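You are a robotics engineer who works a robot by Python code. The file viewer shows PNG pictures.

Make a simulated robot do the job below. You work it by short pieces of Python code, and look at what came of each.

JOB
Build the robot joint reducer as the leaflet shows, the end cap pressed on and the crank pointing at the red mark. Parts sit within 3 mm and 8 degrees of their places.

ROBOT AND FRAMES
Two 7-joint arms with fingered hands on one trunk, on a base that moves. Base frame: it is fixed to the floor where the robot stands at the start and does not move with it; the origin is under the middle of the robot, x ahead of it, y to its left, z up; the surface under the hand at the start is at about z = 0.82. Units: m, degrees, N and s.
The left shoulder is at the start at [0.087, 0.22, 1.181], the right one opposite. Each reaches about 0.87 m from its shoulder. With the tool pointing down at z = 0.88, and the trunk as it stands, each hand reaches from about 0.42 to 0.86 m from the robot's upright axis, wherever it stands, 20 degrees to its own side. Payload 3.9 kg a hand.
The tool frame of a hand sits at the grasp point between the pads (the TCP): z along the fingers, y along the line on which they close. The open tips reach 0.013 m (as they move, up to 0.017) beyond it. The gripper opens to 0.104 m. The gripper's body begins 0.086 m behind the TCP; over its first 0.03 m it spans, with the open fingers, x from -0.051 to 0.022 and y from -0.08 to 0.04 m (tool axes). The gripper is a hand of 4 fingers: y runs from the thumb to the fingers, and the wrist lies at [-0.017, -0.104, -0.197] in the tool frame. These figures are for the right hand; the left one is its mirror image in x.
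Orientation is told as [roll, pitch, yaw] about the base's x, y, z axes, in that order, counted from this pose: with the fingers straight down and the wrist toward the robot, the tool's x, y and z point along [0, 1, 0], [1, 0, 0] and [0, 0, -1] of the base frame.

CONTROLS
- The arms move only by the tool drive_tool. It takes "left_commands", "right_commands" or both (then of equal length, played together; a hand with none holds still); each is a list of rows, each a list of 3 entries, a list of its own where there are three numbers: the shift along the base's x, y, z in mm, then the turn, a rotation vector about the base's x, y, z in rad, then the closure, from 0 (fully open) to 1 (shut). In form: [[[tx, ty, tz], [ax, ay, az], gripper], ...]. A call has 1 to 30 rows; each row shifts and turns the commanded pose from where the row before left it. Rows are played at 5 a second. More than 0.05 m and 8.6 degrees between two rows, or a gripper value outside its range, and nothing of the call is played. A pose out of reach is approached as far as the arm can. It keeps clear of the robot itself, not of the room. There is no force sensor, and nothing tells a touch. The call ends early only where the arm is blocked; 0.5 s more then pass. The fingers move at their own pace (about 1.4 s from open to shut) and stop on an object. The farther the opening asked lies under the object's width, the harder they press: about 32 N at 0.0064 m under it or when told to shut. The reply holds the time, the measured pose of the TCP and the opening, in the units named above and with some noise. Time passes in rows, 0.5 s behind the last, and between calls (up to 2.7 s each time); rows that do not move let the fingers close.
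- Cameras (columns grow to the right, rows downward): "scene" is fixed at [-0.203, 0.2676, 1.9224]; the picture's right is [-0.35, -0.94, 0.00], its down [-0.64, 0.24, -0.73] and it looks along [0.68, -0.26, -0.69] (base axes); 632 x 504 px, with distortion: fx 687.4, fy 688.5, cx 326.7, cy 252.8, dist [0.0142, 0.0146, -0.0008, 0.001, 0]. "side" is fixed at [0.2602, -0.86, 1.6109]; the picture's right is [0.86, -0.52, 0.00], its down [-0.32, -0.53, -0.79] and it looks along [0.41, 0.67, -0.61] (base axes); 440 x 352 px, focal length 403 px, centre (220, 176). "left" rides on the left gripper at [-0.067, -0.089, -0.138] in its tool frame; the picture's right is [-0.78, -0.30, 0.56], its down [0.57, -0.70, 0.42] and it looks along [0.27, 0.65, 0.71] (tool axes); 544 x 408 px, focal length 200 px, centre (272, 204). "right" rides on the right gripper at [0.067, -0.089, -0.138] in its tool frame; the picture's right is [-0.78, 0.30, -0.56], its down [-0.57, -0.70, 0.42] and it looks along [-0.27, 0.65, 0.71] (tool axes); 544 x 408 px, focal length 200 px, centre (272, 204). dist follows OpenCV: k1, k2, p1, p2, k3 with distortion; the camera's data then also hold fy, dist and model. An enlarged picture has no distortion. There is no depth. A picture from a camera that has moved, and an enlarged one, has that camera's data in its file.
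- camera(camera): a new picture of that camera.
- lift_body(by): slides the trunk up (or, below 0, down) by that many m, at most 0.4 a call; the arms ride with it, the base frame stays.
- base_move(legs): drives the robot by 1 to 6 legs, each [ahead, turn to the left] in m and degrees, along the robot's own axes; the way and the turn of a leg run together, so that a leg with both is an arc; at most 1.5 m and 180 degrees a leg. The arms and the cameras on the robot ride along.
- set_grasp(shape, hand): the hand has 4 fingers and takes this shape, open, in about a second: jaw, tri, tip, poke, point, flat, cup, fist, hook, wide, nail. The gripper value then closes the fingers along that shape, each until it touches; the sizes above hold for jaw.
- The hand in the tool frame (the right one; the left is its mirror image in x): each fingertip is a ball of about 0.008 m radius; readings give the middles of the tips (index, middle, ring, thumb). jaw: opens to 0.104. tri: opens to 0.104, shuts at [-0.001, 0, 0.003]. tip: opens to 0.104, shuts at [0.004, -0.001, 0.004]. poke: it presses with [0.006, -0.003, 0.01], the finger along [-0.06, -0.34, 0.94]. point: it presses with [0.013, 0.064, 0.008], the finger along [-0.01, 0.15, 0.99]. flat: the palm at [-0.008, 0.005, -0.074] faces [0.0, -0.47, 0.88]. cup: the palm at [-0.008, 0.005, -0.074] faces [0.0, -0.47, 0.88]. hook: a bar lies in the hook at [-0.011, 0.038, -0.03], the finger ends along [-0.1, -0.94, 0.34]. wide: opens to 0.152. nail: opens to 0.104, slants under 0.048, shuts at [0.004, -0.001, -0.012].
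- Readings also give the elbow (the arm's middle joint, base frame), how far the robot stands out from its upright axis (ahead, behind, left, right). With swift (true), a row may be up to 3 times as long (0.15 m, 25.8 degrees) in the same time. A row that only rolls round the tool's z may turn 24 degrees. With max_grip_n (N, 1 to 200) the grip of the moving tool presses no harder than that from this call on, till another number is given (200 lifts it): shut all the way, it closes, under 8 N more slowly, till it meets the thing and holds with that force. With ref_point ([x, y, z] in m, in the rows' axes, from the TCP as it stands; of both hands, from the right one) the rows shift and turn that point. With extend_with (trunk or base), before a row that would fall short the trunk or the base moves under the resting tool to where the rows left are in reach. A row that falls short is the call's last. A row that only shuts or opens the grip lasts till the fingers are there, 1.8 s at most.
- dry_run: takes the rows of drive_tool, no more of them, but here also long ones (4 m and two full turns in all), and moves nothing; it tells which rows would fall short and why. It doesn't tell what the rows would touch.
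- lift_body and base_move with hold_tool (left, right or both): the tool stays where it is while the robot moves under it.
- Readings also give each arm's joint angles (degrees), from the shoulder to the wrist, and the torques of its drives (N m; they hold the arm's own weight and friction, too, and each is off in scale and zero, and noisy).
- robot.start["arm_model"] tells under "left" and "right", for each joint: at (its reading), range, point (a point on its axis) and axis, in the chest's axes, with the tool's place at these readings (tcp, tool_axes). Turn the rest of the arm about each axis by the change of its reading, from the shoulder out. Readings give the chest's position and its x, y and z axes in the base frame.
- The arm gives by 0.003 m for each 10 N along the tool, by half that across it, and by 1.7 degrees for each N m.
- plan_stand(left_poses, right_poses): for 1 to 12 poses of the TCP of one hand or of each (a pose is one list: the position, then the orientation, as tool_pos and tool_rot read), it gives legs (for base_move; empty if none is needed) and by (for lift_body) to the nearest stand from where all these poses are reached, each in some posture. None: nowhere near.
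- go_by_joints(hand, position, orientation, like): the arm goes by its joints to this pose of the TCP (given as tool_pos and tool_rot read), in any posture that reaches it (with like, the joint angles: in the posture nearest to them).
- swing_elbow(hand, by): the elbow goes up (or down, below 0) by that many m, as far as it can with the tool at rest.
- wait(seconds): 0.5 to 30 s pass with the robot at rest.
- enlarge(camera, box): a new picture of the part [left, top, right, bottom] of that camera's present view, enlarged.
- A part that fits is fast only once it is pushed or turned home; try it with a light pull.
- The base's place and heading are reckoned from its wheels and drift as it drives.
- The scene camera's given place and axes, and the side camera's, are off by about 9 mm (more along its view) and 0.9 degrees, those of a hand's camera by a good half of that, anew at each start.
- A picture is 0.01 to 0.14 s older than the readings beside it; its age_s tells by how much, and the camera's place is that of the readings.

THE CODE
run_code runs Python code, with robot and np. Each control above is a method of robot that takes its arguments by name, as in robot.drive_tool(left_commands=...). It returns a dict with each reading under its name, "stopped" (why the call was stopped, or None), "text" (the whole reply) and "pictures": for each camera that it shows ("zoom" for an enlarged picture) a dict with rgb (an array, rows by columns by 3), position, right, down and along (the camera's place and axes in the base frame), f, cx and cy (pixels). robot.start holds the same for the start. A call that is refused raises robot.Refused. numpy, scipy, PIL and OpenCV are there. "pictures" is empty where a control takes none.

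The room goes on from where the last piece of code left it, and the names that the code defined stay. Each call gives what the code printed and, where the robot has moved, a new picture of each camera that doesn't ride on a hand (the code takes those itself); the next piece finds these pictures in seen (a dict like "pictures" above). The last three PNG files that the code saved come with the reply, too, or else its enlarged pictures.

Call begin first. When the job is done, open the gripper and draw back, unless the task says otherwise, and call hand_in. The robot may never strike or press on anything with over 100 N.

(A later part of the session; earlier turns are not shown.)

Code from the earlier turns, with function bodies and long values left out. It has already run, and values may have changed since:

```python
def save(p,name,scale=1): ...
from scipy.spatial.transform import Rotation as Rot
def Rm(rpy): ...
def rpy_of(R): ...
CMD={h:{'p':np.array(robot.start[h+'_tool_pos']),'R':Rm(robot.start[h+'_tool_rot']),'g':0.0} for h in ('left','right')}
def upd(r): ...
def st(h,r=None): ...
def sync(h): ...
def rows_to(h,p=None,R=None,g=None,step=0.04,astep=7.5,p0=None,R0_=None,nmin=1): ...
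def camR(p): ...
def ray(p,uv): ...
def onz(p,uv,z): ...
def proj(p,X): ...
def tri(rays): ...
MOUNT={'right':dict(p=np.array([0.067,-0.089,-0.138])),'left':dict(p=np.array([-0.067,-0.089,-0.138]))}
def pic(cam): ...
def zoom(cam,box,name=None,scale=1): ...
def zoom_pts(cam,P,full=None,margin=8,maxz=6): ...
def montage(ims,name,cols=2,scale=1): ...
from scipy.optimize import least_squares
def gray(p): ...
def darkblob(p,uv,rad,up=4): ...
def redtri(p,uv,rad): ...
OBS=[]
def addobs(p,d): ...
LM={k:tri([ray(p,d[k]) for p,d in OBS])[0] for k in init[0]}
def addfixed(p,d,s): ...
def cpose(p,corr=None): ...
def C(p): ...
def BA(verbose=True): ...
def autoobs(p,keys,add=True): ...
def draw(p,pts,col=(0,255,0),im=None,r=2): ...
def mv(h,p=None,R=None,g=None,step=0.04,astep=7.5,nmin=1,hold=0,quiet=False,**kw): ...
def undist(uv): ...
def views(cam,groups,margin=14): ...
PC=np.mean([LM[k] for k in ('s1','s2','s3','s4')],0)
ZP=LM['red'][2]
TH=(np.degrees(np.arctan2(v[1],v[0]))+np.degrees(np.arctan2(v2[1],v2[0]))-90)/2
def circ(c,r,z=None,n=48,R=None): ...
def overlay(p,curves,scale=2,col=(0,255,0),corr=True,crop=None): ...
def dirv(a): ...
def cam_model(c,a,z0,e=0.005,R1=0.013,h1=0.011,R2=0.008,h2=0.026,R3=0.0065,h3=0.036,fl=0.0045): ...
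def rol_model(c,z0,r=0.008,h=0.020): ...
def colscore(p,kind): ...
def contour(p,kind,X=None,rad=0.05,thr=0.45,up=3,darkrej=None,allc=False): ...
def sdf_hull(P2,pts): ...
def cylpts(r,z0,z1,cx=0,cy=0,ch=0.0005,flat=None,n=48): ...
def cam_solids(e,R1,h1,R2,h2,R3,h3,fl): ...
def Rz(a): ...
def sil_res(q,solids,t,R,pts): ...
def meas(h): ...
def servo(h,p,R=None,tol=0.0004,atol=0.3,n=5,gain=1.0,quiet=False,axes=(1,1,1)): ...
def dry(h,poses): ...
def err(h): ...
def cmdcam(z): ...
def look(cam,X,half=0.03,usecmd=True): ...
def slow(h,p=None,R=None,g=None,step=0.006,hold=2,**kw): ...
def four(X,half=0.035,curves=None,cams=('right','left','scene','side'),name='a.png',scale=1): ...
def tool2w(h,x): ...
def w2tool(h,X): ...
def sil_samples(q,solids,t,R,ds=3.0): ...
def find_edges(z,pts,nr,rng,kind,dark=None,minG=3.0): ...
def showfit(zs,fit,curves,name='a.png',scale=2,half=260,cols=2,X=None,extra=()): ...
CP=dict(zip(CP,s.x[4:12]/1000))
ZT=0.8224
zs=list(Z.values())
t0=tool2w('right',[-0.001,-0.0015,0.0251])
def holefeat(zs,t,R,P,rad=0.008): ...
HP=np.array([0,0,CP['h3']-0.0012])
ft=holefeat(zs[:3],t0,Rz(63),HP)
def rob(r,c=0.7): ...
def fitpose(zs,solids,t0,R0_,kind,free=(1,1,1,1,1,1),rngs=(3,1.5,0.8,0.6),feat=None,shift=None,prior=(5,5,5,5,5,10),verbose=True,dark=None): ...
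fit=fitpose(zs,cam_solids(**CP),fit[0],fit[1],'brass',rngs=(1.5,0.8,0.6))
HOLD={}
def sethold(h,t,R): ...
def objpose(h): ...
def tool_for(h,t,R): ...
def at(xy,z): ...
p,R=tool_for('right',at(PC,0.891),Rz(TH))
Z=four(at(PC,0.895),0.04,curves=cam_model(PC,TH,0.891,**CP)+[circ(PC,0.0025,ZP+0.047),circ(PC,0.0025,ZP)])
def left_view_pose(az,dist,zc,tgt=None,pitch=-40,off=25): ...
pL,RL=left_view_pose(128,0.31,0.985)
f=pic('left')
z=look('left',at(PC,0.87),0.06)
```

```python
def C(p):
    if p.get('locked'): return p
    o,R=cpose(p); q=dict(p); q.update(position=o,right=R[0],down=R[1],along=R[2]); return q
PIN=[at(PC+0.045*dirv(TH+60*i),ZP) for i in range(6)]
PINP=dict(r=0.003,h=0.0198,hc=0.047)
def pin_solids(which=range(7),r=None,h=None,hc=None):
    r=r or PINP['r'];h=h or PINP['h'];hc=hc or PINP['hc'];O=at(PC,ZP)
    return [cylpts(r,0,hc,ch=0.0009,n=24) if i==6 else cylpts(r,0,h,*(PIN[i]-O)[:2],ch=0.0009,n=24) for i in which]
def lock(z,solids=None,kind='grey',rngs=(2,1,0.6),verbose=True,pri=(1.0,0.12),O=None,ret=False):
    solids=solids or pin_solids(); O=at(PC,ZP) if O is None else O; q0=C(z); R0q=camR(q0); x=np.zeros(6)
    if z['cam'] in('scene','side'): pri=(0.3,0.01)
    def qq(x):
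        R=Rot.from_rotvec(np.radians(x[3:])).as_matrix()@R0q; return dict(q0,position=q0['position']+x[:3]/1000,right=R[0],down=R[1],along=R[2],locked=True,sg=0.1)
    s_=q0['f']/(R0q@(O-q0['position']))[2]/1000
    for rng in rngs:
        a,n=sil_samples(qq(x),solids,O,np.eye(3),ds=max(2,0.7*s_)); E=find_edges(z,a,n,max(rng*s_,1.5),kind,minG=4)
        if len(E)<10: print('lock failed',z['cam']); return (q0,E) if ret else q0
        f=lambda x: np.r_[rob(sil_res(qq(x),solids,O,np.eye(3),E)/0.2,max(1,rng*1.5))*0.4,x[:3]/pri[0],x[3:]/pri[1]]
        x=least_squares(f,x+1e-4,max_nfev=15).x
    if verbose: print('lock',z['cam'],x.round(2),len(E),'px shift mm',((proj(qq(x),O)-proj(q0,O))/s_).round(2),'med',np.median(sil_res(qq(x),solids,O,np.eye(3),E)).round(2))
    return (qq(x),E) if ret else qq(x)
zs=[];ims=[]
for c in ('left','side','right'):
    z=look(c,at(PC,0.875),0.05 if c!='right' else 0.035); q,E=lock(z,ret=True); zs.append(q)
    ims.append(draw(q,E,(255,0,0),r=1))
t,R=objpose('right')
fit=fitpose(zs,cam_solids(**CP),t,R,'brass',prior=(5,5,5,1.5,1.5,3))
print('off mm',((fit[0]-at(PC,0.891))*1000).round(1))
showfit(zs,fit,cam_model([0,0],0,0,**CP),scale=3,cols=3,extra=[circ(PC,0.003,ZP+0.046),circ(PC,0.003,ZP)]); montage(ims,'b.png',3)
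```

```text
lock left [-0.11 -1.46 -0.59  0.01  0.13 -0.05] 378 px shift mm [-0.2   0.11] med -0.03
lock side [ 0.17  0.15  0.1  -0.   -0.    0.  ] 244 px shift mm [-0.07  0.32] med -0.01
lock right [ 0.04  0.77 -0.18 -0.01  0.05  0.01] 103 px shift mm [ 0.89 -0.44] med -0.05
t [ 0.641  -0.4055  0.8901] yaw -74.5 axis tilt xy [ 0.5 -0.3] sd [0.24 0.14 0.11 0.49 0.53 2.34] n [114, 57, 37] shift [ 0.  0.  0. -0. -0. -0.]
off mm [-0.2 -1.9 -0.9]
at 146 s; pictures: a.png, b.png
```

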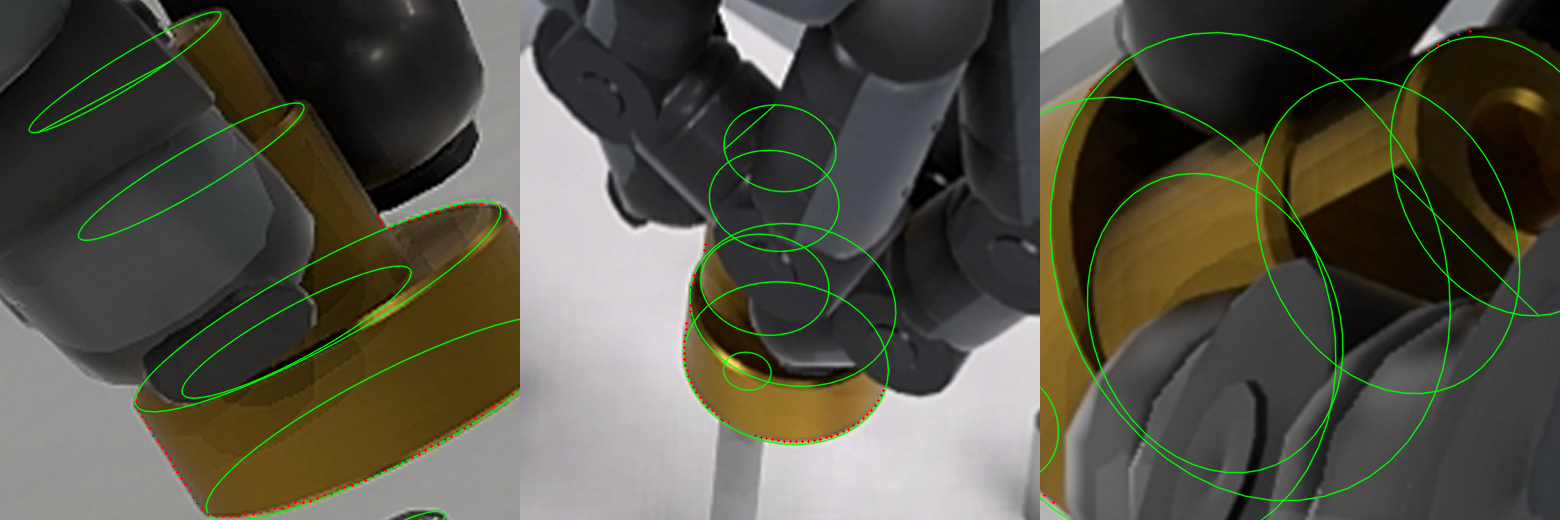

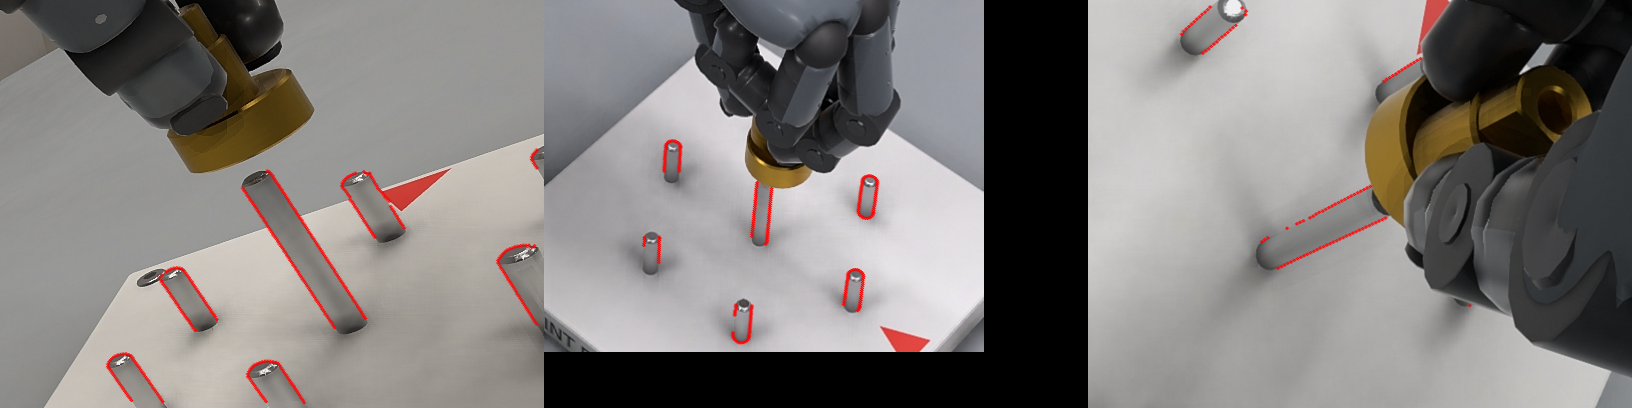

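```python
def measure_held(h,solids,kind,cams=('left','side','right'),X=None,locksol=None,prior=(3,3,3,1.5,1.5,3),half=0.05,lockkind='grey',rngs=(2,1,0.6)):
    t,R=objpose(h); X=t if X is None else X; zs=[]
    for c in cams:
        z=look(c,X,half if c!=h else 0.035); zs.append(lock(z,locksol,verbose=False,kind=lockkind))
    fit=fitpose(zs,solids,t,R,kind,prior=prior,rngs=rngs); print('vs expected mm',((fit[0]-t)*1000).round(1))
    return zs,fit
sethold('right',fit[0],fit[1])
slow('right',*tool_for('right',at(PC,0.8855),Rz(TH)))
zs,fit=measure_held('right',cam_solids(**CP),'brass',X=at(PC,0.875))
print('off mm',((fit[0]-at(PC,0.8855))*1000).round(1))
showfit(zs,fit,cam_model([0,0],0,0,**CP),scale=2,cols=3,X=at(PC,0.888),extra=[circ(PC,0.003,ZP+0.046),circ(PC,0.003,ZP)])
```

```text
in tool [-0.0025 -0.0017  0.0283]
right pos [0.6432, -0.4023, 0.9127] rot [-0.7, -1.1, -62.2] w 0.0081 stop None t 147.3 err mm [-0.9  0.8 -1.1]
t [ 0.6414 -0.4047  0.886 ] yaw -75.1 axis tilt xy [0.8 1. ] sd [0.23 0.15 0.11 0.62 0.51 2.33] n [99, 57, 44] shift [ 0.  -0.   0.  -0.  -0.1  0. ]
vs expected mm [ 0.2 -1.1  0.5]
off mm [ 0.2 -1.1  0.5]
at 147 s; pictures: scene, side, a.png
```

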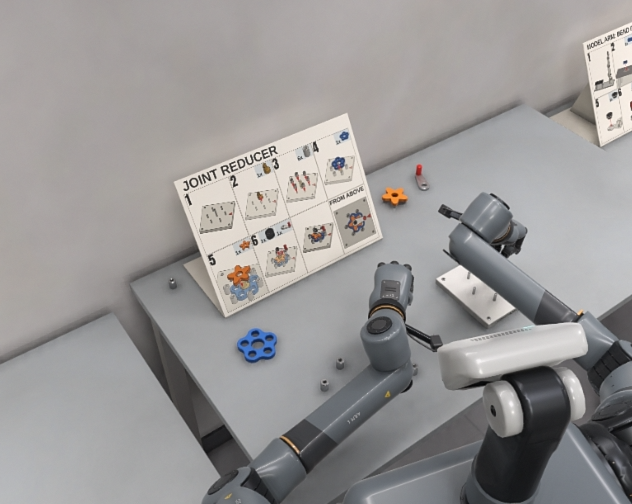

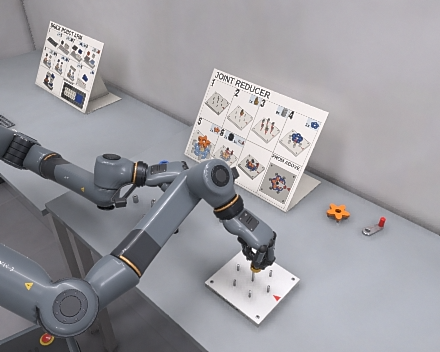

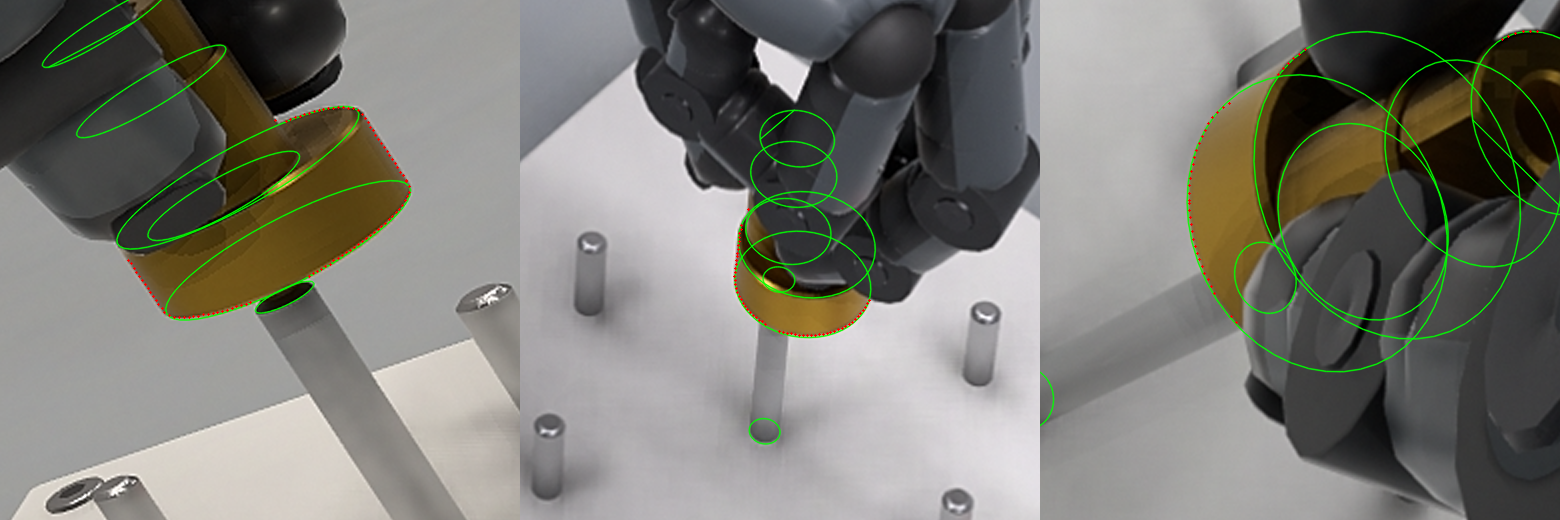

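```python
slow('right',CMD['right']['p']+[-0.0002,0.0010,0]); HOLD['right']=(w2tool('right',at(PC,0.886)),HOLD['right'][1])
zs,fit=measure_held('right',cam_solids(**CP),'brass',X=at(PC,0.875))
if np.linalg.norm((fit[0]-PC)[:2])<0.0007:
    slow('right',CMD['right']['p']+[0,0,-0.008],step=0.0015)
    zs,fit=measure_held('right',cam_solids(**CP),'brass',X=at(PC,0.87))
showfit(zs,fit,cam_model([0,0],0,0,**CP),scale=2,cols=3,X=at(PC,0.885),extra=[circ(PC,0.003,ZP+0.046),circ(PC,0.003,ZP)])
```

```text
right pos [0.6433, -0.4026, 0.9123] rot [-0.7, -1.1, -62.2] w 0.0076 stop None t 148.4 err mm [-0.6 -0.5 -1.5]
t [ 0.641  -0.4035  0.8854] yaw -74.8 axis tilt xy [0.8 0.6] sd [0.23 0.14 0.12 0.59 0.5  2.3 ] n [100, 57, 47] shift [ 0. -0.  0. -0. -0. -0.]
vs expected mm [-0.2  0.1 -0.6]
right pos [0.6427, -0.4017, 0.9036] rot [-0.7, -1.1, -62.2] w 0.0076 stop None t 150.1 err mm [-1.2  0.4 -2.2]
t [ 0.641  -0.4035  0.8778] yaw -74.6 axis tilt xy [1.8 1.2] sd [0.24 0.15 0.12 0.67 0.5  2.46] n [95, 57, 42] shift [ 0. -0.  0. -0. -0. -0.]
vs expected mm [-0.2  0.1 -0.2]
at 150 s; pictures: scene, side, a.png
```

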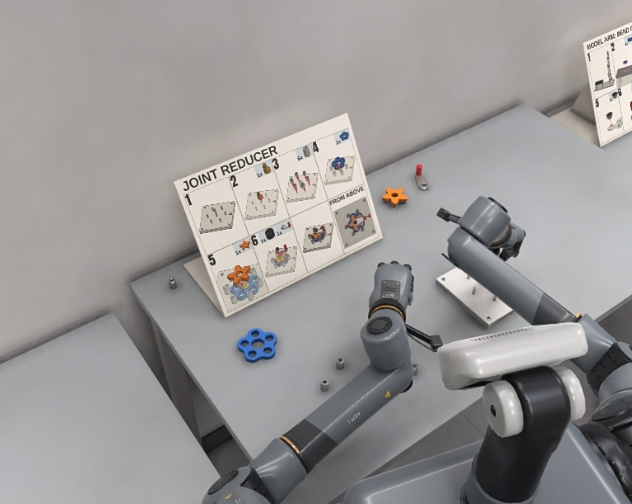

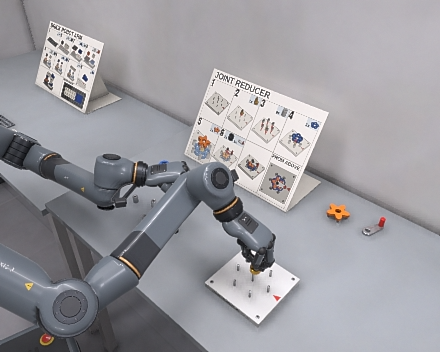

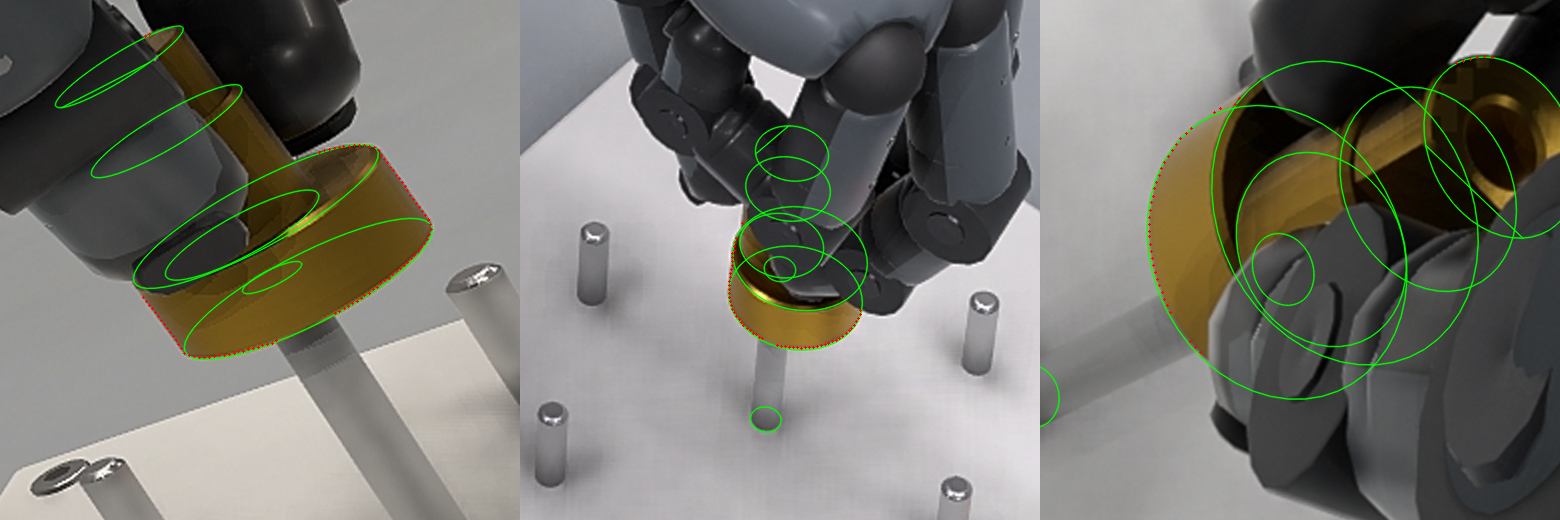

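```python
t,R=objpose('right')
ax=np.radians([0.9,0.8]); Rfix=Rot.from_rotvec([ax[1],-ax[0],0]).as_matrix()
Rt=Rfix@CMD['right']['R']; slow('right',t-Rt@HOLD['right'][0]+[0,0,-0.002],Rt,step=0.002)
for zt in (0.864,0.848,0.8375):
    t,R=objpose('right')
    slow('right',CMD['right']['p']+[0,0,zt-t[2]],step=0.002)
    zs,fit=measure_held('right',cam_solids(**CP),'brass',X=at(PC,zt+0.01),prior=(3,3,3,3,3,3))
    if abs(fit[0][2]-zt)>0.0015: break
showfit(zs,fit,cam_model([0,0],0,0,**CP),scale=2,cols=3,extra=[circ(PC,0.003,ZP+0.046),circ(PC,0.003,ZP)])
```

```text
right pos [0.6427, -0.402, 0.9042] rot [0.3, -1.0, -62.1] w 0.0076 stop None t 151.2 err mm [-0.7  0.5  0.3]
right pos [0.6438, -0.4018, 0.8905] rot [0.3, -1.0, -62.1] w 0.0077 stop None t 152.9 err mm [ 0.4  0.7 -1.4]
t [ 0.641  -0.4037  0.8634] yaw -74.1 axis tilt xy [-0.9  1. ] sd [0.24 0.16 0.13 0.72 0.81 2.66] n [94, 45, 49] shift [ 0.   0.1 -0.  -0.   0.1 -0. ]
vs expected mm [-0.2 -0.  -0.6]
right pos [0.6437, -0.4012, 0.8751] rot [0.3, -1.0, -62.1] w 0.0072 stop None t 155.1 err mm [ 0.3  1.3 -0.8]
t [ 0.6412 -0.4036  0.8478] yaw -74.0 axis tilt xy [-0.3  0.7] sd [0.27 0.22 0.16 0.84 0.92 2.77] n [82, 8, 25] shift [-0.  0.  0. -0.  0.  0.]
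vs expected mm [ 0.   0.  -0.2]
right pos [0.6439, -0.402, 0.8648] rot [0.4, -1.1, -62.1] w 0.0064 stop None t 156.8 err mm [ 0.5  0.5 -0.6]
t [ 0.641  -0.4036  0.8383] yaw -73.8 axis tilt xy [ 0.5 -1.3] sd [0.37 0.42 0.43 1.16 0.7  2.82] n [38, 0, 13] shift [-0.  0. -0.  0.  0. -0.]
vs expected mm [-0.2  0.   0.8]
at 157 s; pictures: scene, side, a.png
```

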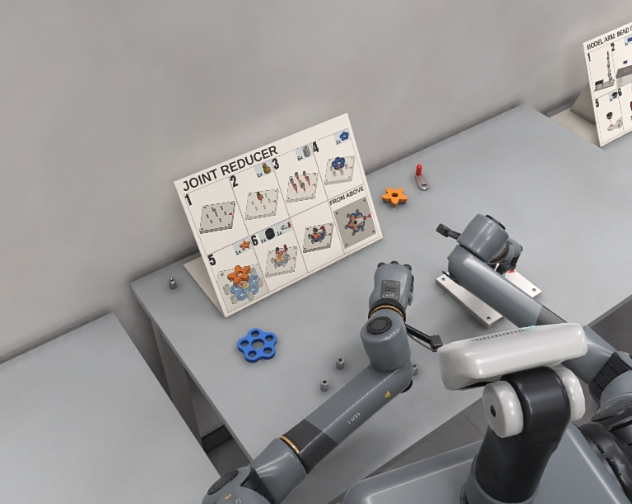

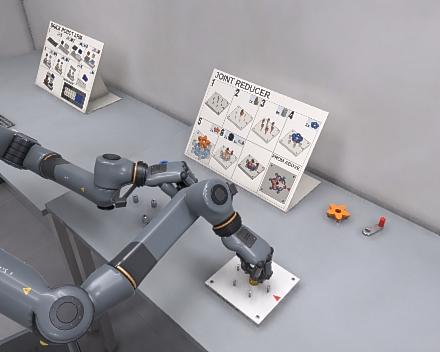

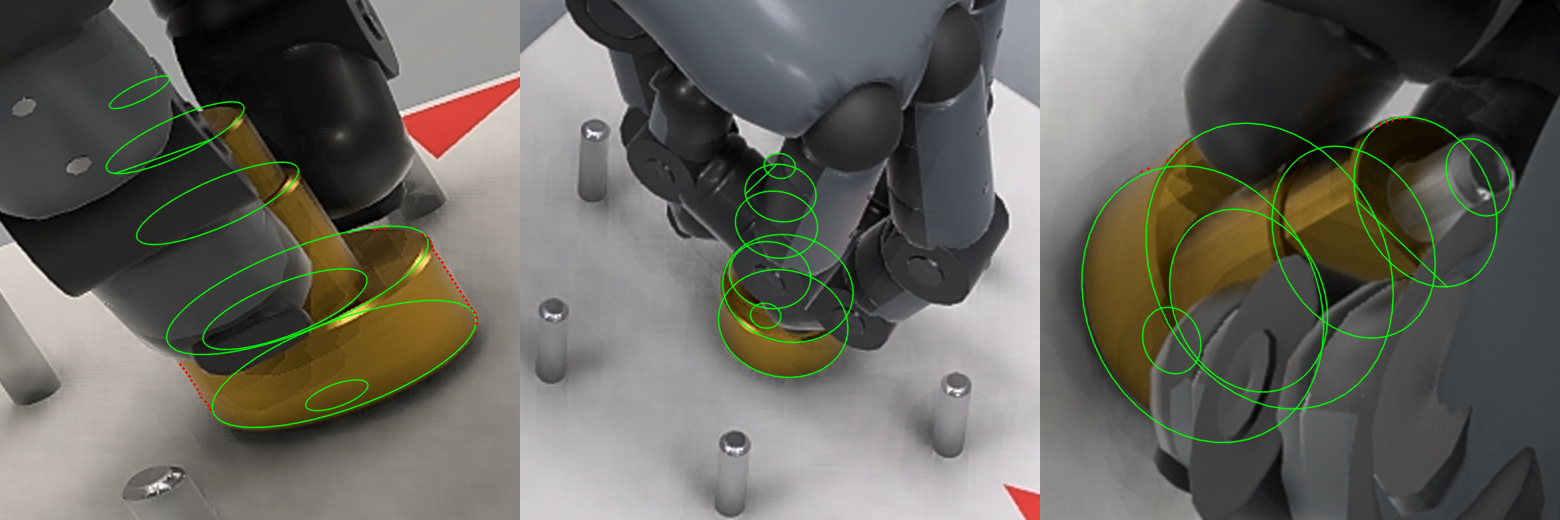

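```python
slow('right',CMD['right']['p']+[0,0,-0.0013])
mv('right',g=0.76); r=mv('right',nmin=3); print(r['right_fingertips'])
slow('right',CMD['right']['p']+[0,0,0.05],step=0.008)
mv('right',[0.66,-0.33,0.97],Rm([0,0,10]),step=0.03,astep=6)
mv('right',[0.69,-0.25,0.97],Rm([0,0,40]),step=0.03,astep=6,hold=2)
zs=[lock(look(c,at(PC,0.855),0.05),pin_solids(range(6))) for c in ('left','side','scene')]
fit=fitpose(zs,cam_solids(**CP),at(PC,ZP),Rz(TH),'brass',dark=60)
showfit(zs,fit,cam_model([0,0],0,0,**CP),scale=2,cols=3)
```

```text
right pos [0.6435, -0.4028, 0.863] rot [0.4, -1.1, -62.1] w 0.0073 stop None t 157.9 err mm [ 0.1 -0.3 -1.1]
right pos [0.6437, -0.403, 0.8632] rot [0.4, -1.1, -62.1] w 0.0243 stop None t 159.2 err mm [ 0.3 -0.5 -0.9]
right pos [0.6436, -0.4029, 0.8631] rot [0.4, -1.1, -62.1] w 0.0243 stop None t 159.9 err mm [ 0.2 -0.4 -1. ]
[[0.0094, 0.0197, 0.0039], [-0.0105, 0.02, 0.004], [-0.0301, -0.007, -0.0546], [0.0, -0.0207, 0.0032]]
right pos [0.6427, -0.4025, 0.913] rot [0.4, -1.1, -62.1] w 0.0243 stop None t 161.8 err mm [-0.7 -0.  -1.1]
right pos [0.6605, -0.3293, 0.9695] rot [-0.2, 0.1, 9.9] w 0.0243 stop None t 164.8 err mm [ 0.5  0.7 -0.5]
right pos [0.6904, -0.2504, 0.9691] rot [-0.1, 0.2, 40.0] w 0.0243 stop None t 166.4 err mm [ 0.4 -0.4 -0.9]
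lock left [-0.13 -1.64 -0.67  0.05  0.14 -0.03] 354 px shift mm [-0.3   0.07] med -0.04
lock side [ 0.09  0.08  0.03 -0.   -0.    0.  ] 251 px shift mm [-0.04  0.16] med -0.01
lock scene [ 0.06  0.04 -0.04 -0.    0.   -0.  ] 295 px shift mm [0.12 0.01] med -0.06
t [ 0.6413 -0.4036  0.8368] yaw -79.6 axis tilt xy [-0.3  0. ] sd [0.19 0.11 0.11 0.24 0.36 1.91] n [192, 120, 130] shift [-0.  -0.   0.1 -0.  -0.   0. ]
at 166 s; pictures: scene, side, a.png
```

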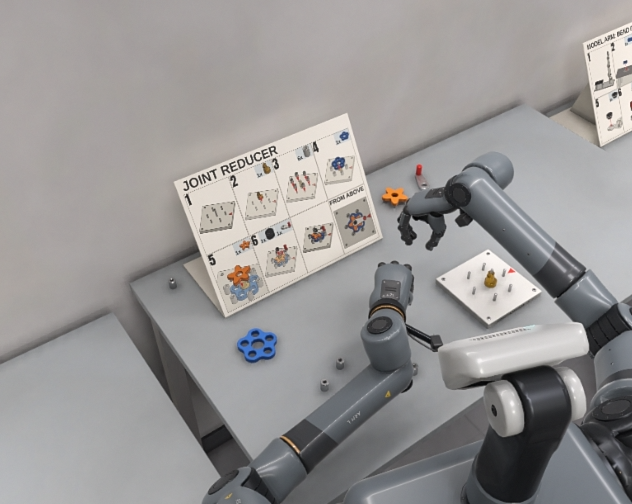

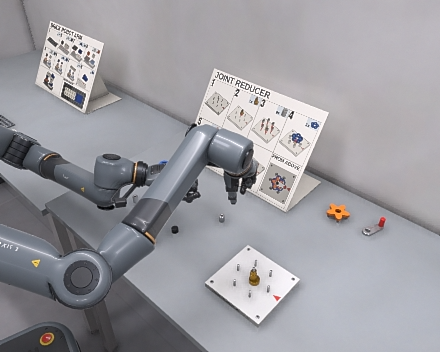

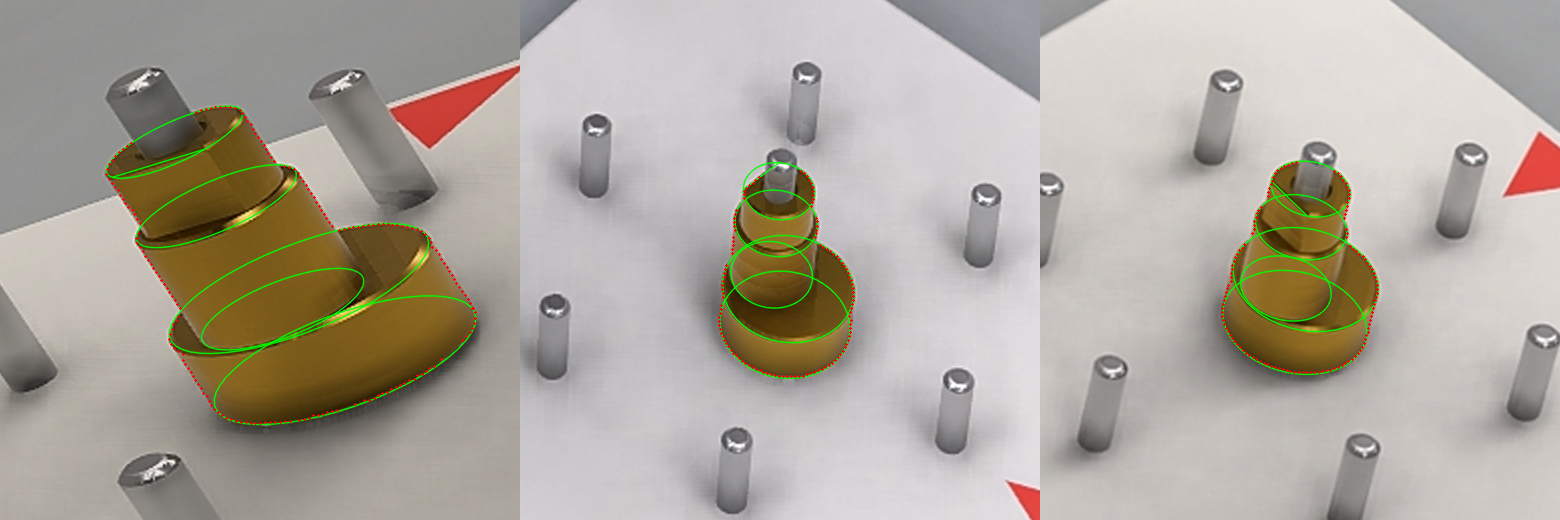

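```python
def rol_solids(r=0.008,h=0.022): return [cylpts(r,0,h,ch=0.0008)]
zs0=[p for p,d in OBS if 'r1' in d]+[p for p,d in OBS if 'r3' in d]
for key in ('r1','r3'):
    zs0=[p for p,d in OBS if key in d]
    fit=fitpose(zs0,rol_solids(0.008,0.021),at(LM[key],ZT),np.eye(3),'grey',free=(1,1,1,0,0,0),dark=40,rngs=(1.5,1,0.6))
    def f(x): return np.concatenate([rob(sil_res(dict(q,cx=q['cx']+x[5+2*j],cy=q['cy']+x[6+2*j]),rol_solids(*x[3:5]/1000),x[:3]/1000,np.eye(3),E)/0.2,1) for j,(q,E) in enumerate(fit[2])]+[x[5:]/0.7])
    s=least_squares(f,np.r_[fit[0]*1000,8,21,np.zeros(2*len(zs0))]);print(s.x[:5].round(2))
showfit(zs0,fit,rol_model([0,0],0,0.008,0.021),scale=3,cols=4,half=180)
PARK=(np.array([0.50,0.20,1.0]),Rm([0,-25,-35]))
mv('left',CMD['left']['p']+[-0.03,0.05,0.04]); mv('left',*PARK,step=0.04)
```

```text
t [ 0.692  -0.1832  0.821 ] yaw 0.0 axis tilt xy [0. 0.] sd [ 0.17  0.14  0.23  5.    5.   10.  ] n [77, 96, 91, 77, 89, 109] shift [-0.1 -0.  -0.5  1.1 -0.5 -0.5  0.   0.1  0.7 -0.9 -0.3  0.2]
[ 692.03 -183.23  820.4     7.97   21.68]
t [ 0.508  -0.0761  0.8208] yaw 0.0 axis tilt xy [0. 0.] sd [ 0.13  0.14  0.22  5.    5.   10.  ] n [101, 69, 89, 75, 97, 74, 118, 79, 104] shift [-0.  -0.1 -0.4  1.1  0.2  0.7  0.2  0.8 -0.4 -0.5 -0.1  0.   0.7 -0.3
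  0.1  1.  -0.6 -0. ]
[508.1  -76.1  820.43   7.95  21.29]
left pos [0.5909, -0.1205, 0.9745] rot [0.1, -40.2, -26.9] w 0.0002 stop None t 167.3 err mm [ 0.4  0.4 -2. ]
left pos [0.5005, 0.1982, 0.9993] rot [-0.1, -25.1, -35.0] w 0.0002 stop None t 169.7 err mm [ 0.5 -1.8 -0.7]
at 170 s; pictures: scene, side, a.png
```

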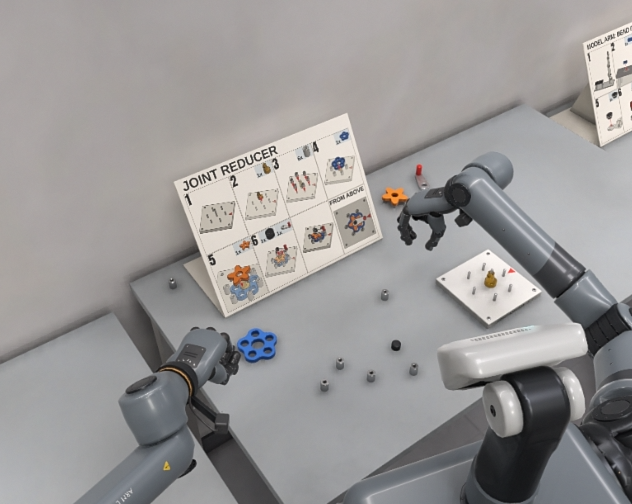

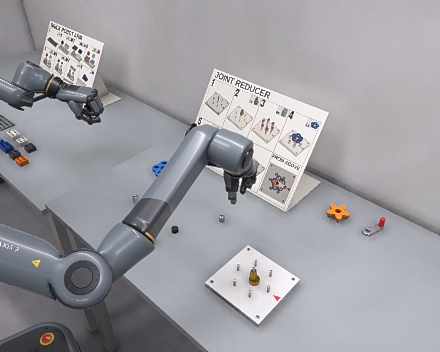

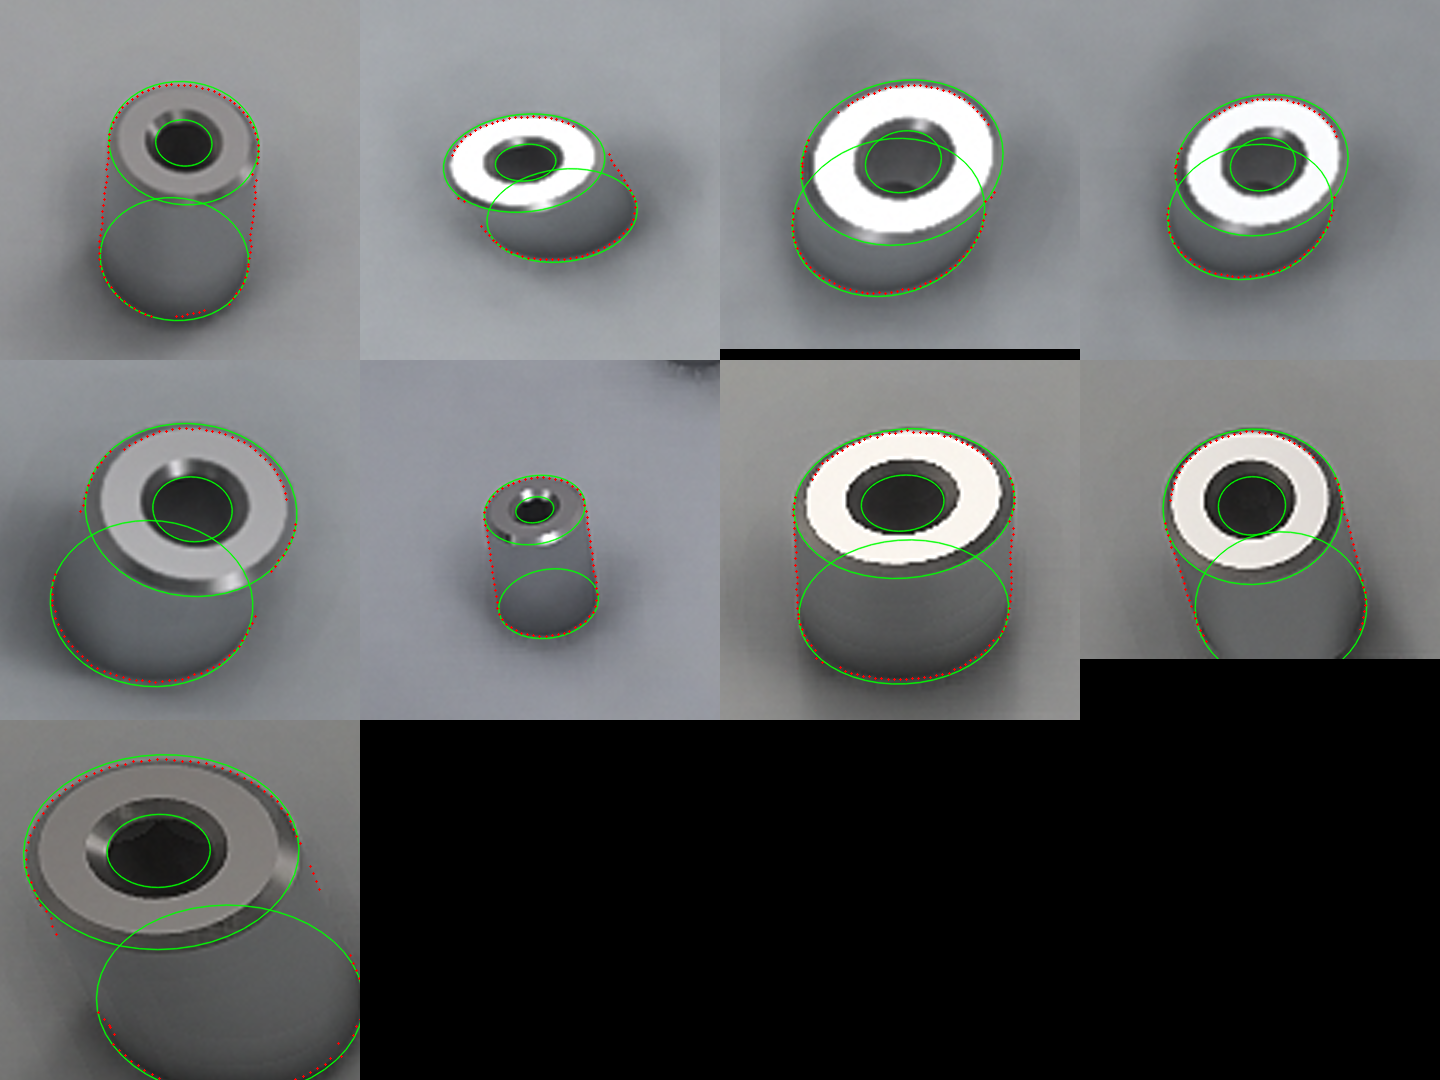

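```python
ZT=0.821; RS=[cylpts(0.008,0,0.022,ch=0.0009)]; RC=[circ([0,0,0.0009],0.008),circ([0,0,0.0211],0.008),circ([0,0,0.022],0.0042)]
GOFF=np.array([-0.0015,-0.0018,0])
def check_roller(key,cams=('scene',)):
    out=[]
    for c in cams:
        z=look(c,LM[key],0.03); o=autoobs(z,[key],add=False)
        out.append(((onz(C(z),o[key],LM[key][2])-LM[key])*1000).round(1) if key in o else None)
    print('check',key,out); return out
def over_roller(key,yaw,h='right',g=0.66):
    R=Rm([0,0,yaw]); go=GOFF*[1 if h=='right' else -1,1,1]
    if CMD[h]['p'][2]<0.92: slow(h,at(CMD[h]['p'],0.93),step=0.015)
    mv(h,at(LM[key],0.93)-R@go,R,g=g,step=0.035,astep=7,quiet=True)
    slow(h,at(LM[key],0.885)-R@go,R,step=0.015,quiet=True)
def down_roller(key,h='right',z=0.840):
    slow(h,at(CMD[h]['p'],z),step=0.007)
over_roller('r1',45); o=check_roller('r1',('scene','right'))
if o[0] is not None and np.linalg.norm(o[0])<2: down_roller('r1')
Z=four(at(LM['r1'],0.835),0.03)
```

```text
check r1 [array([ 0.2, -0.1,  0. ]), array([1.3, 0.2, 0. ])]
right pos [0.6915, -0.1801, 0.8397] rot [0.1, 0.5, 45.0] w 0.0338 stop None t 173.8 err mm [-0.7  0.9 -0.3]
at 174 s; pictures: scene, side, a.png
```

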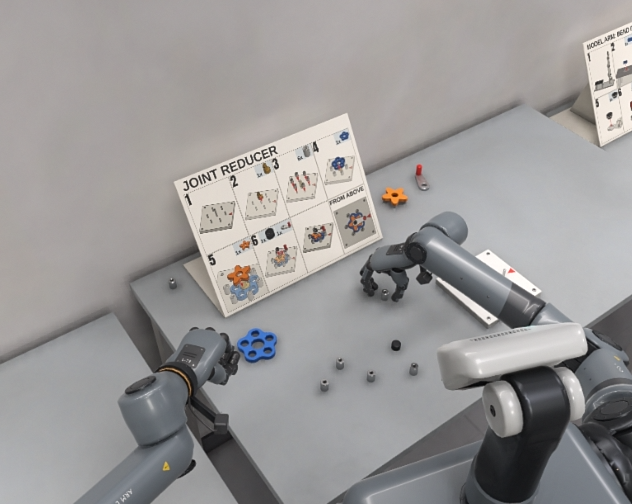

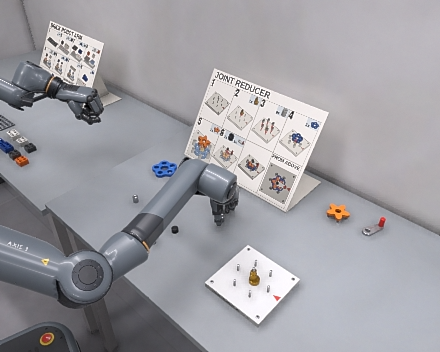

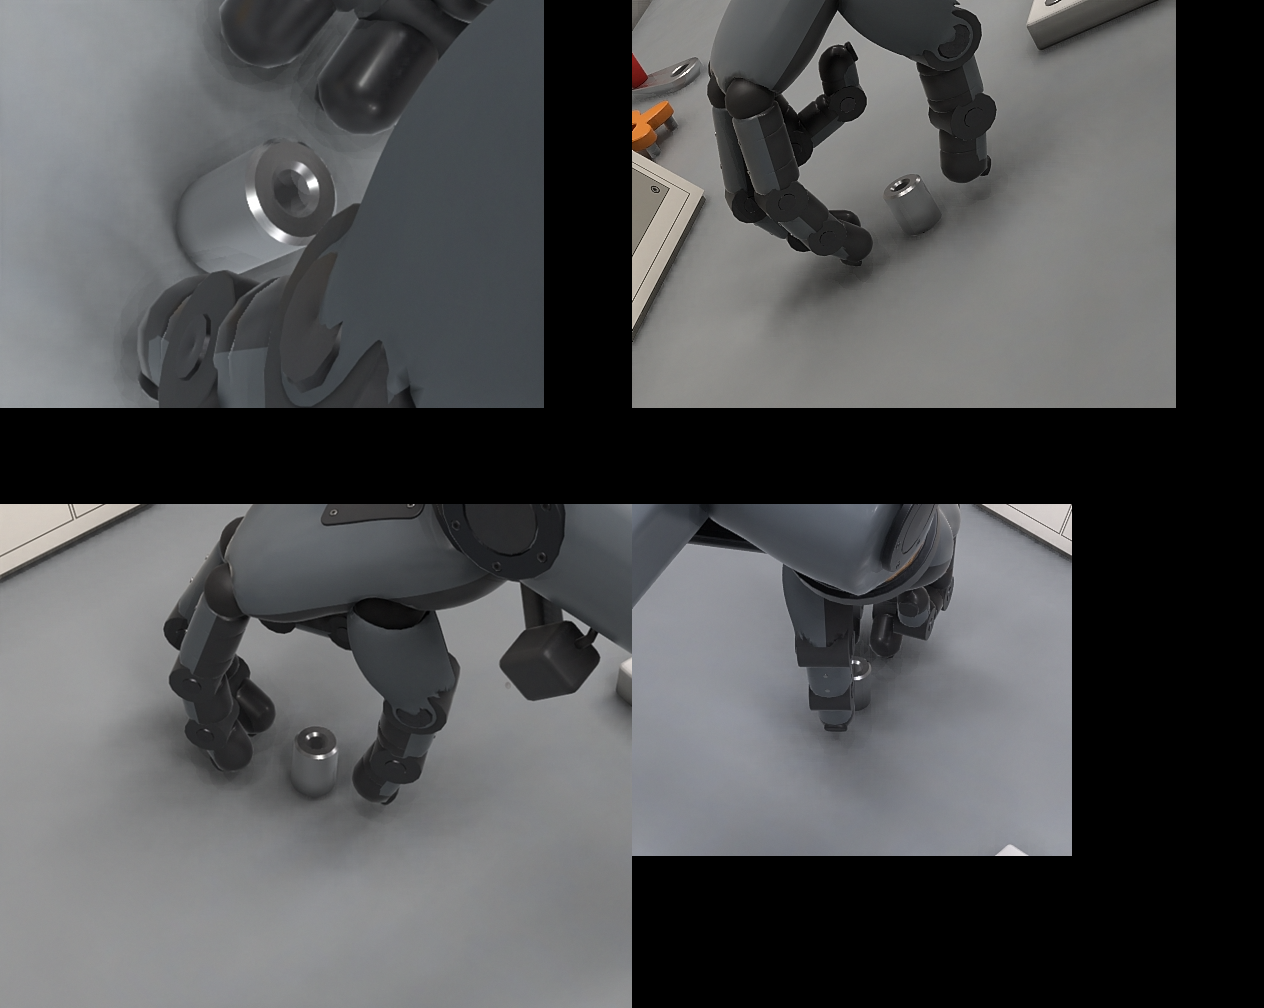

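```python
def grab(h='right',f1=6,f2=9):
    mv(h,g=1.0,max_grip_n=f1,quiet=True); r=mv(h,nmin=5,quiet=True)
    print('grip',r[h+'_fingertips'],r[h+'_gripper_width'])
    r=mv(h,nmin=2,quiet=True,max_grip_n=f2)
grab()
sethold('right',at(LM['r1'],ZT),np.eye(3))
slow('right',CMD['right']['p']+[0,0,0.02],step=0.005); slow('right',at(CMD['right']['p'],0.92),step=0.02)
t,R=objpose('right')
zs=[look(c,t+[0,0,0.01],0.03) for c in ('right','left','scene')]
fit=fitpose(zs,RS,t,R,'grey',prior=(3,3,3,2,2,0.1),dark=70)
showfit(zs,fit,RC,scale=2,cols=3);print(w2tool('right',fit[0]))
```

```text
grip [[0.0068, 0.008, 0.0037], [-0.0111, 0.012, 0.0032], [-0.0305, -0.0051, -0.0628], [0.0, -0.0131, 0.0019]] 0.0084
in tool [-0.0015 -0.0018  0.019 ]
right pos [0.6922, -0.1812, 0.8602] rot [0.0, 0.5, 44.8] w 0.0078 stop None t 178.4 err mm [ 0.  -0.2  0.2]
right pos [0.691, -0.1797, 0.9211] rot [0.0, 0.5, 44.8] w 0.0078 stop None t 179.6 err mm [-1.2  1.3  1.1]
t [ 0.6941 -0.1834  0.9018] yaw -0.0 axis tilt xy [0.6 1. ] sd [0.72 0.46 0.8  0.94 1.23 0.1 ] n [30, 51, 42] shift [ 1.   1.5  1.5 -1.7 -0.1  0. ]
[-0.00302601 -0.00033252  0.01822082]
at 180 s; pictures: scene, side, a.png
```

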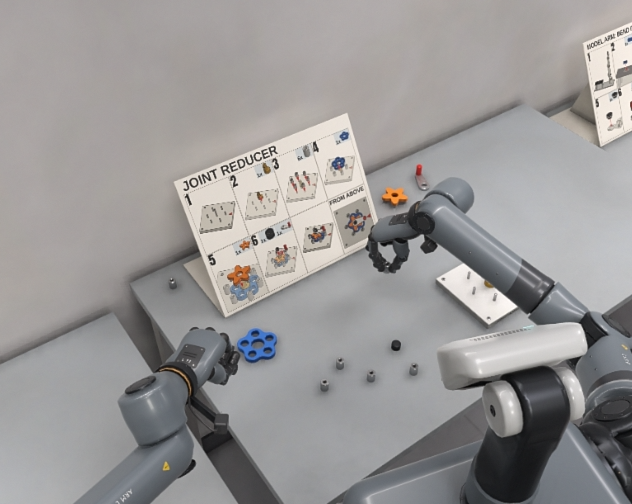

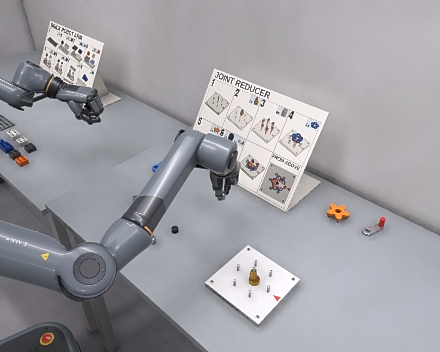

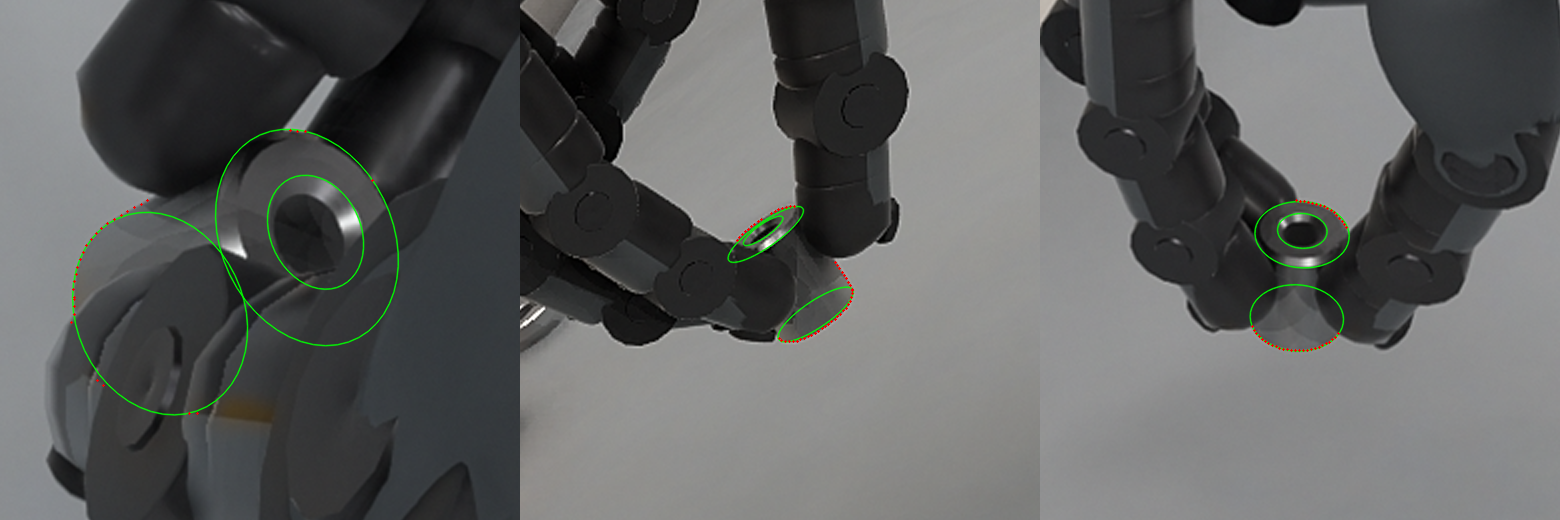

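```python
HOLD['right']=(np.array([-0.0022,-0.001,0.0188]),HOLD['right'][1])
def left_in():
    if np.linalg.norm(CMD['left']['p']-pL)>0.001:
        mv('left',pL+[-0.03,0.05,0.04],RL,step=0.04,astep=7,quiet=True); mv('left',pL,RL,step=0.02,hold=2,quiet=True)
def left_out():
    if np.linalg.norm(CMD['left']['p']-PARK[0])>0.001:
        mv('left',CMD['left']['p']+[-0.03,0.05,0.04],quiet=True); mv('left',*PARK,step=0.04,quiet=True)
PLACED=[]
def plate_solids(skip=()):
    O=at(PC,ZP); s=[]
    for i in range(6):
        s+= [RS[0]+(PIN[i]-O)] if i in PLACED else pin_solids([i])
    s+=pin_solids([6])+[x@Rz(CAMYAW).T for x in cam_solids(**CP)]
    return s
CAMYAW=-79.0
def hover(i,yaw,z=0.862):
    Rt=Rm([0,0,yaw]); 
    mv('right',at(PIN[i],0.905)-Rt@HOLD['right'][0],Rt,step=0.03,astep=7,quiet=True)
    left_in()
    slow('right',at(PIN[i],z)-Rt@HOLD['right'][0],Rt,step=0.008)
def meas_roller(i,cams,show=True,name='a.png'):
    t,R=objpose('right'); zs=[]
    for c in cams:
        z=look(c,(at(PIN[i],0.858)*2+at(PC,0.858))/3 if c!='right' else t,0.04 if c!='right' else 0.036); zs.append(lock(z,plate_solids(),verbose=False))
    fit=fitpose(zs,RS,t,R,'grey',prior=(3,3,2,1.5,1.5,0.1),dark=70,rngs=(2,1.2,0.8,0.6))
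    print('vs expected',((fit[0]-t)*1000).round(1),'vs pin',((fit[0]-PIN[i])*1000).round(1))
    if show: showfit(zs,fit,RC,name=name,scale=2,cols=len(zs),half=200,X=at(PIN[i],t[2]+0.002),extra=[circ(PIN[i],0.003,ZP+0.019),circ(PIN[i],0.003,ZP)])
    return zs,fit
hover(4,80)
zs,fit=meas_roller(4,('left','scene','right','side'))
```

```text
right pos [0.5954, -0.3908, 0.8803] rot [0.1, 0.1, 79.7] w 0.0079 stop None t 187.6 err mm [-0.1  0.6 -0.5]
lock failed right
t [ 0.5984 -0.3932  0.8615] yaw 35.0 axis tilt xy [0.8 0.8] sd [0.15 0.2  0.17 1.06 1.08 0.1 ] n [52, 22, 14, 24] shift [-0.  -0.  -0.   0.   0.6  0.4  0.   0. ]
vs expected [ 0.9 -0.4 -0.5] vs pin [ 0.9 -0.4 25.1]
at 188 s; pictures: scene, side, a.png
```

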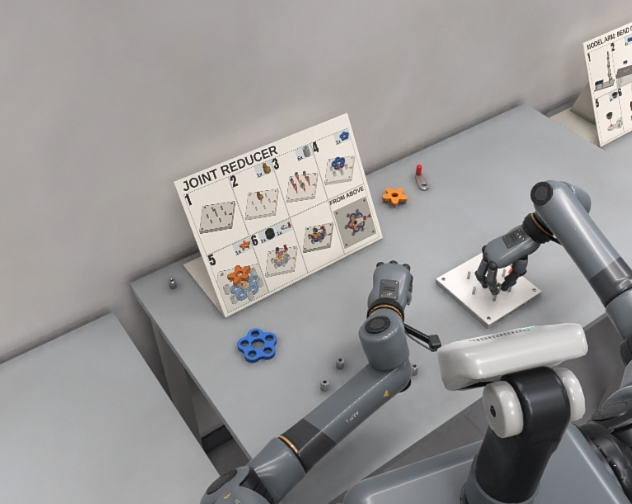

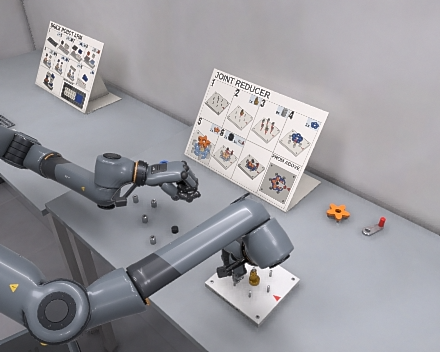

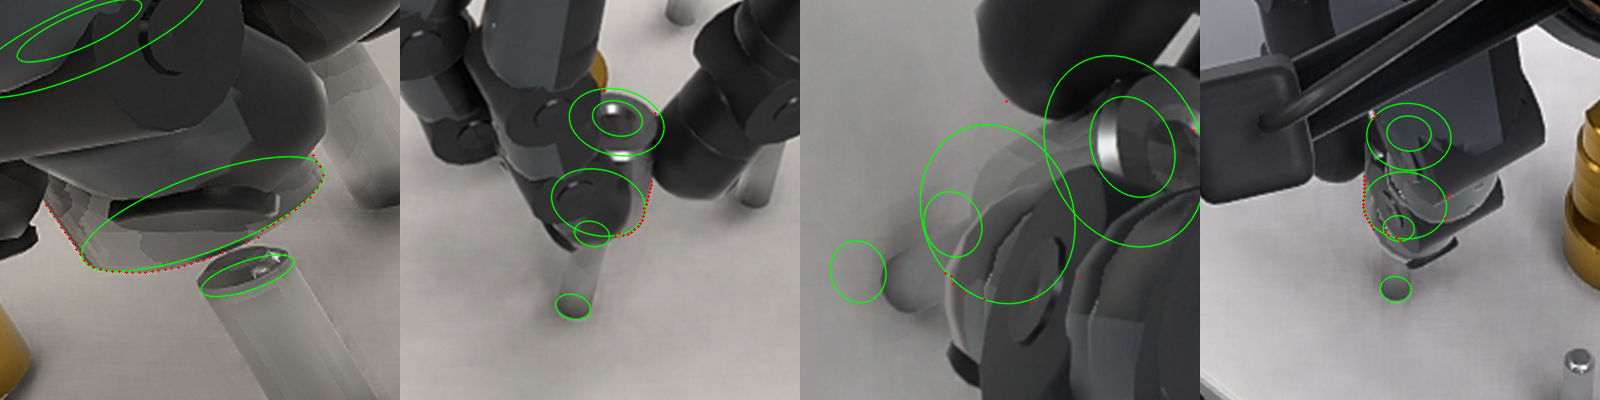

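```python
def shift_to(h,fit,target,step=0.003):
    t=fit[0]; HOLD[h]=(w2tool(h,t),HOLD[h][1]); slow(h,CMD[h]['p']+(np.array(target)-t),step=step,quiet=True)
shift_to('right',fit,at(PIN[4],ZP+0.022))
zs,fit=meas_roller(4,('left','scene'),show=False)
if np.linalg.norm((fit[0]-PIN[4])[:2])<0.0009:
    shift_to('right',fit,at(PIN[4],ZP+0.012),step=0.0015)
    zs,fit=meas_roller(4,('left','scene'))
```

```text
t [ 0.5971 -0.3909  0.8597] yaw 35.0 axis tilt xy [0.2 1.1] sd [0.35 0.48 0.34 1.22 1.09 0.1 ] n [54, 38] shift [-0.1 -0.   0.   0.1]
vs expected [-0.4  1.9  1.3] vs pin [-0.4  1.9 23.3]
at 189 s; pictures: scene, side, 400_zoom.png, 401_zoom.png
```

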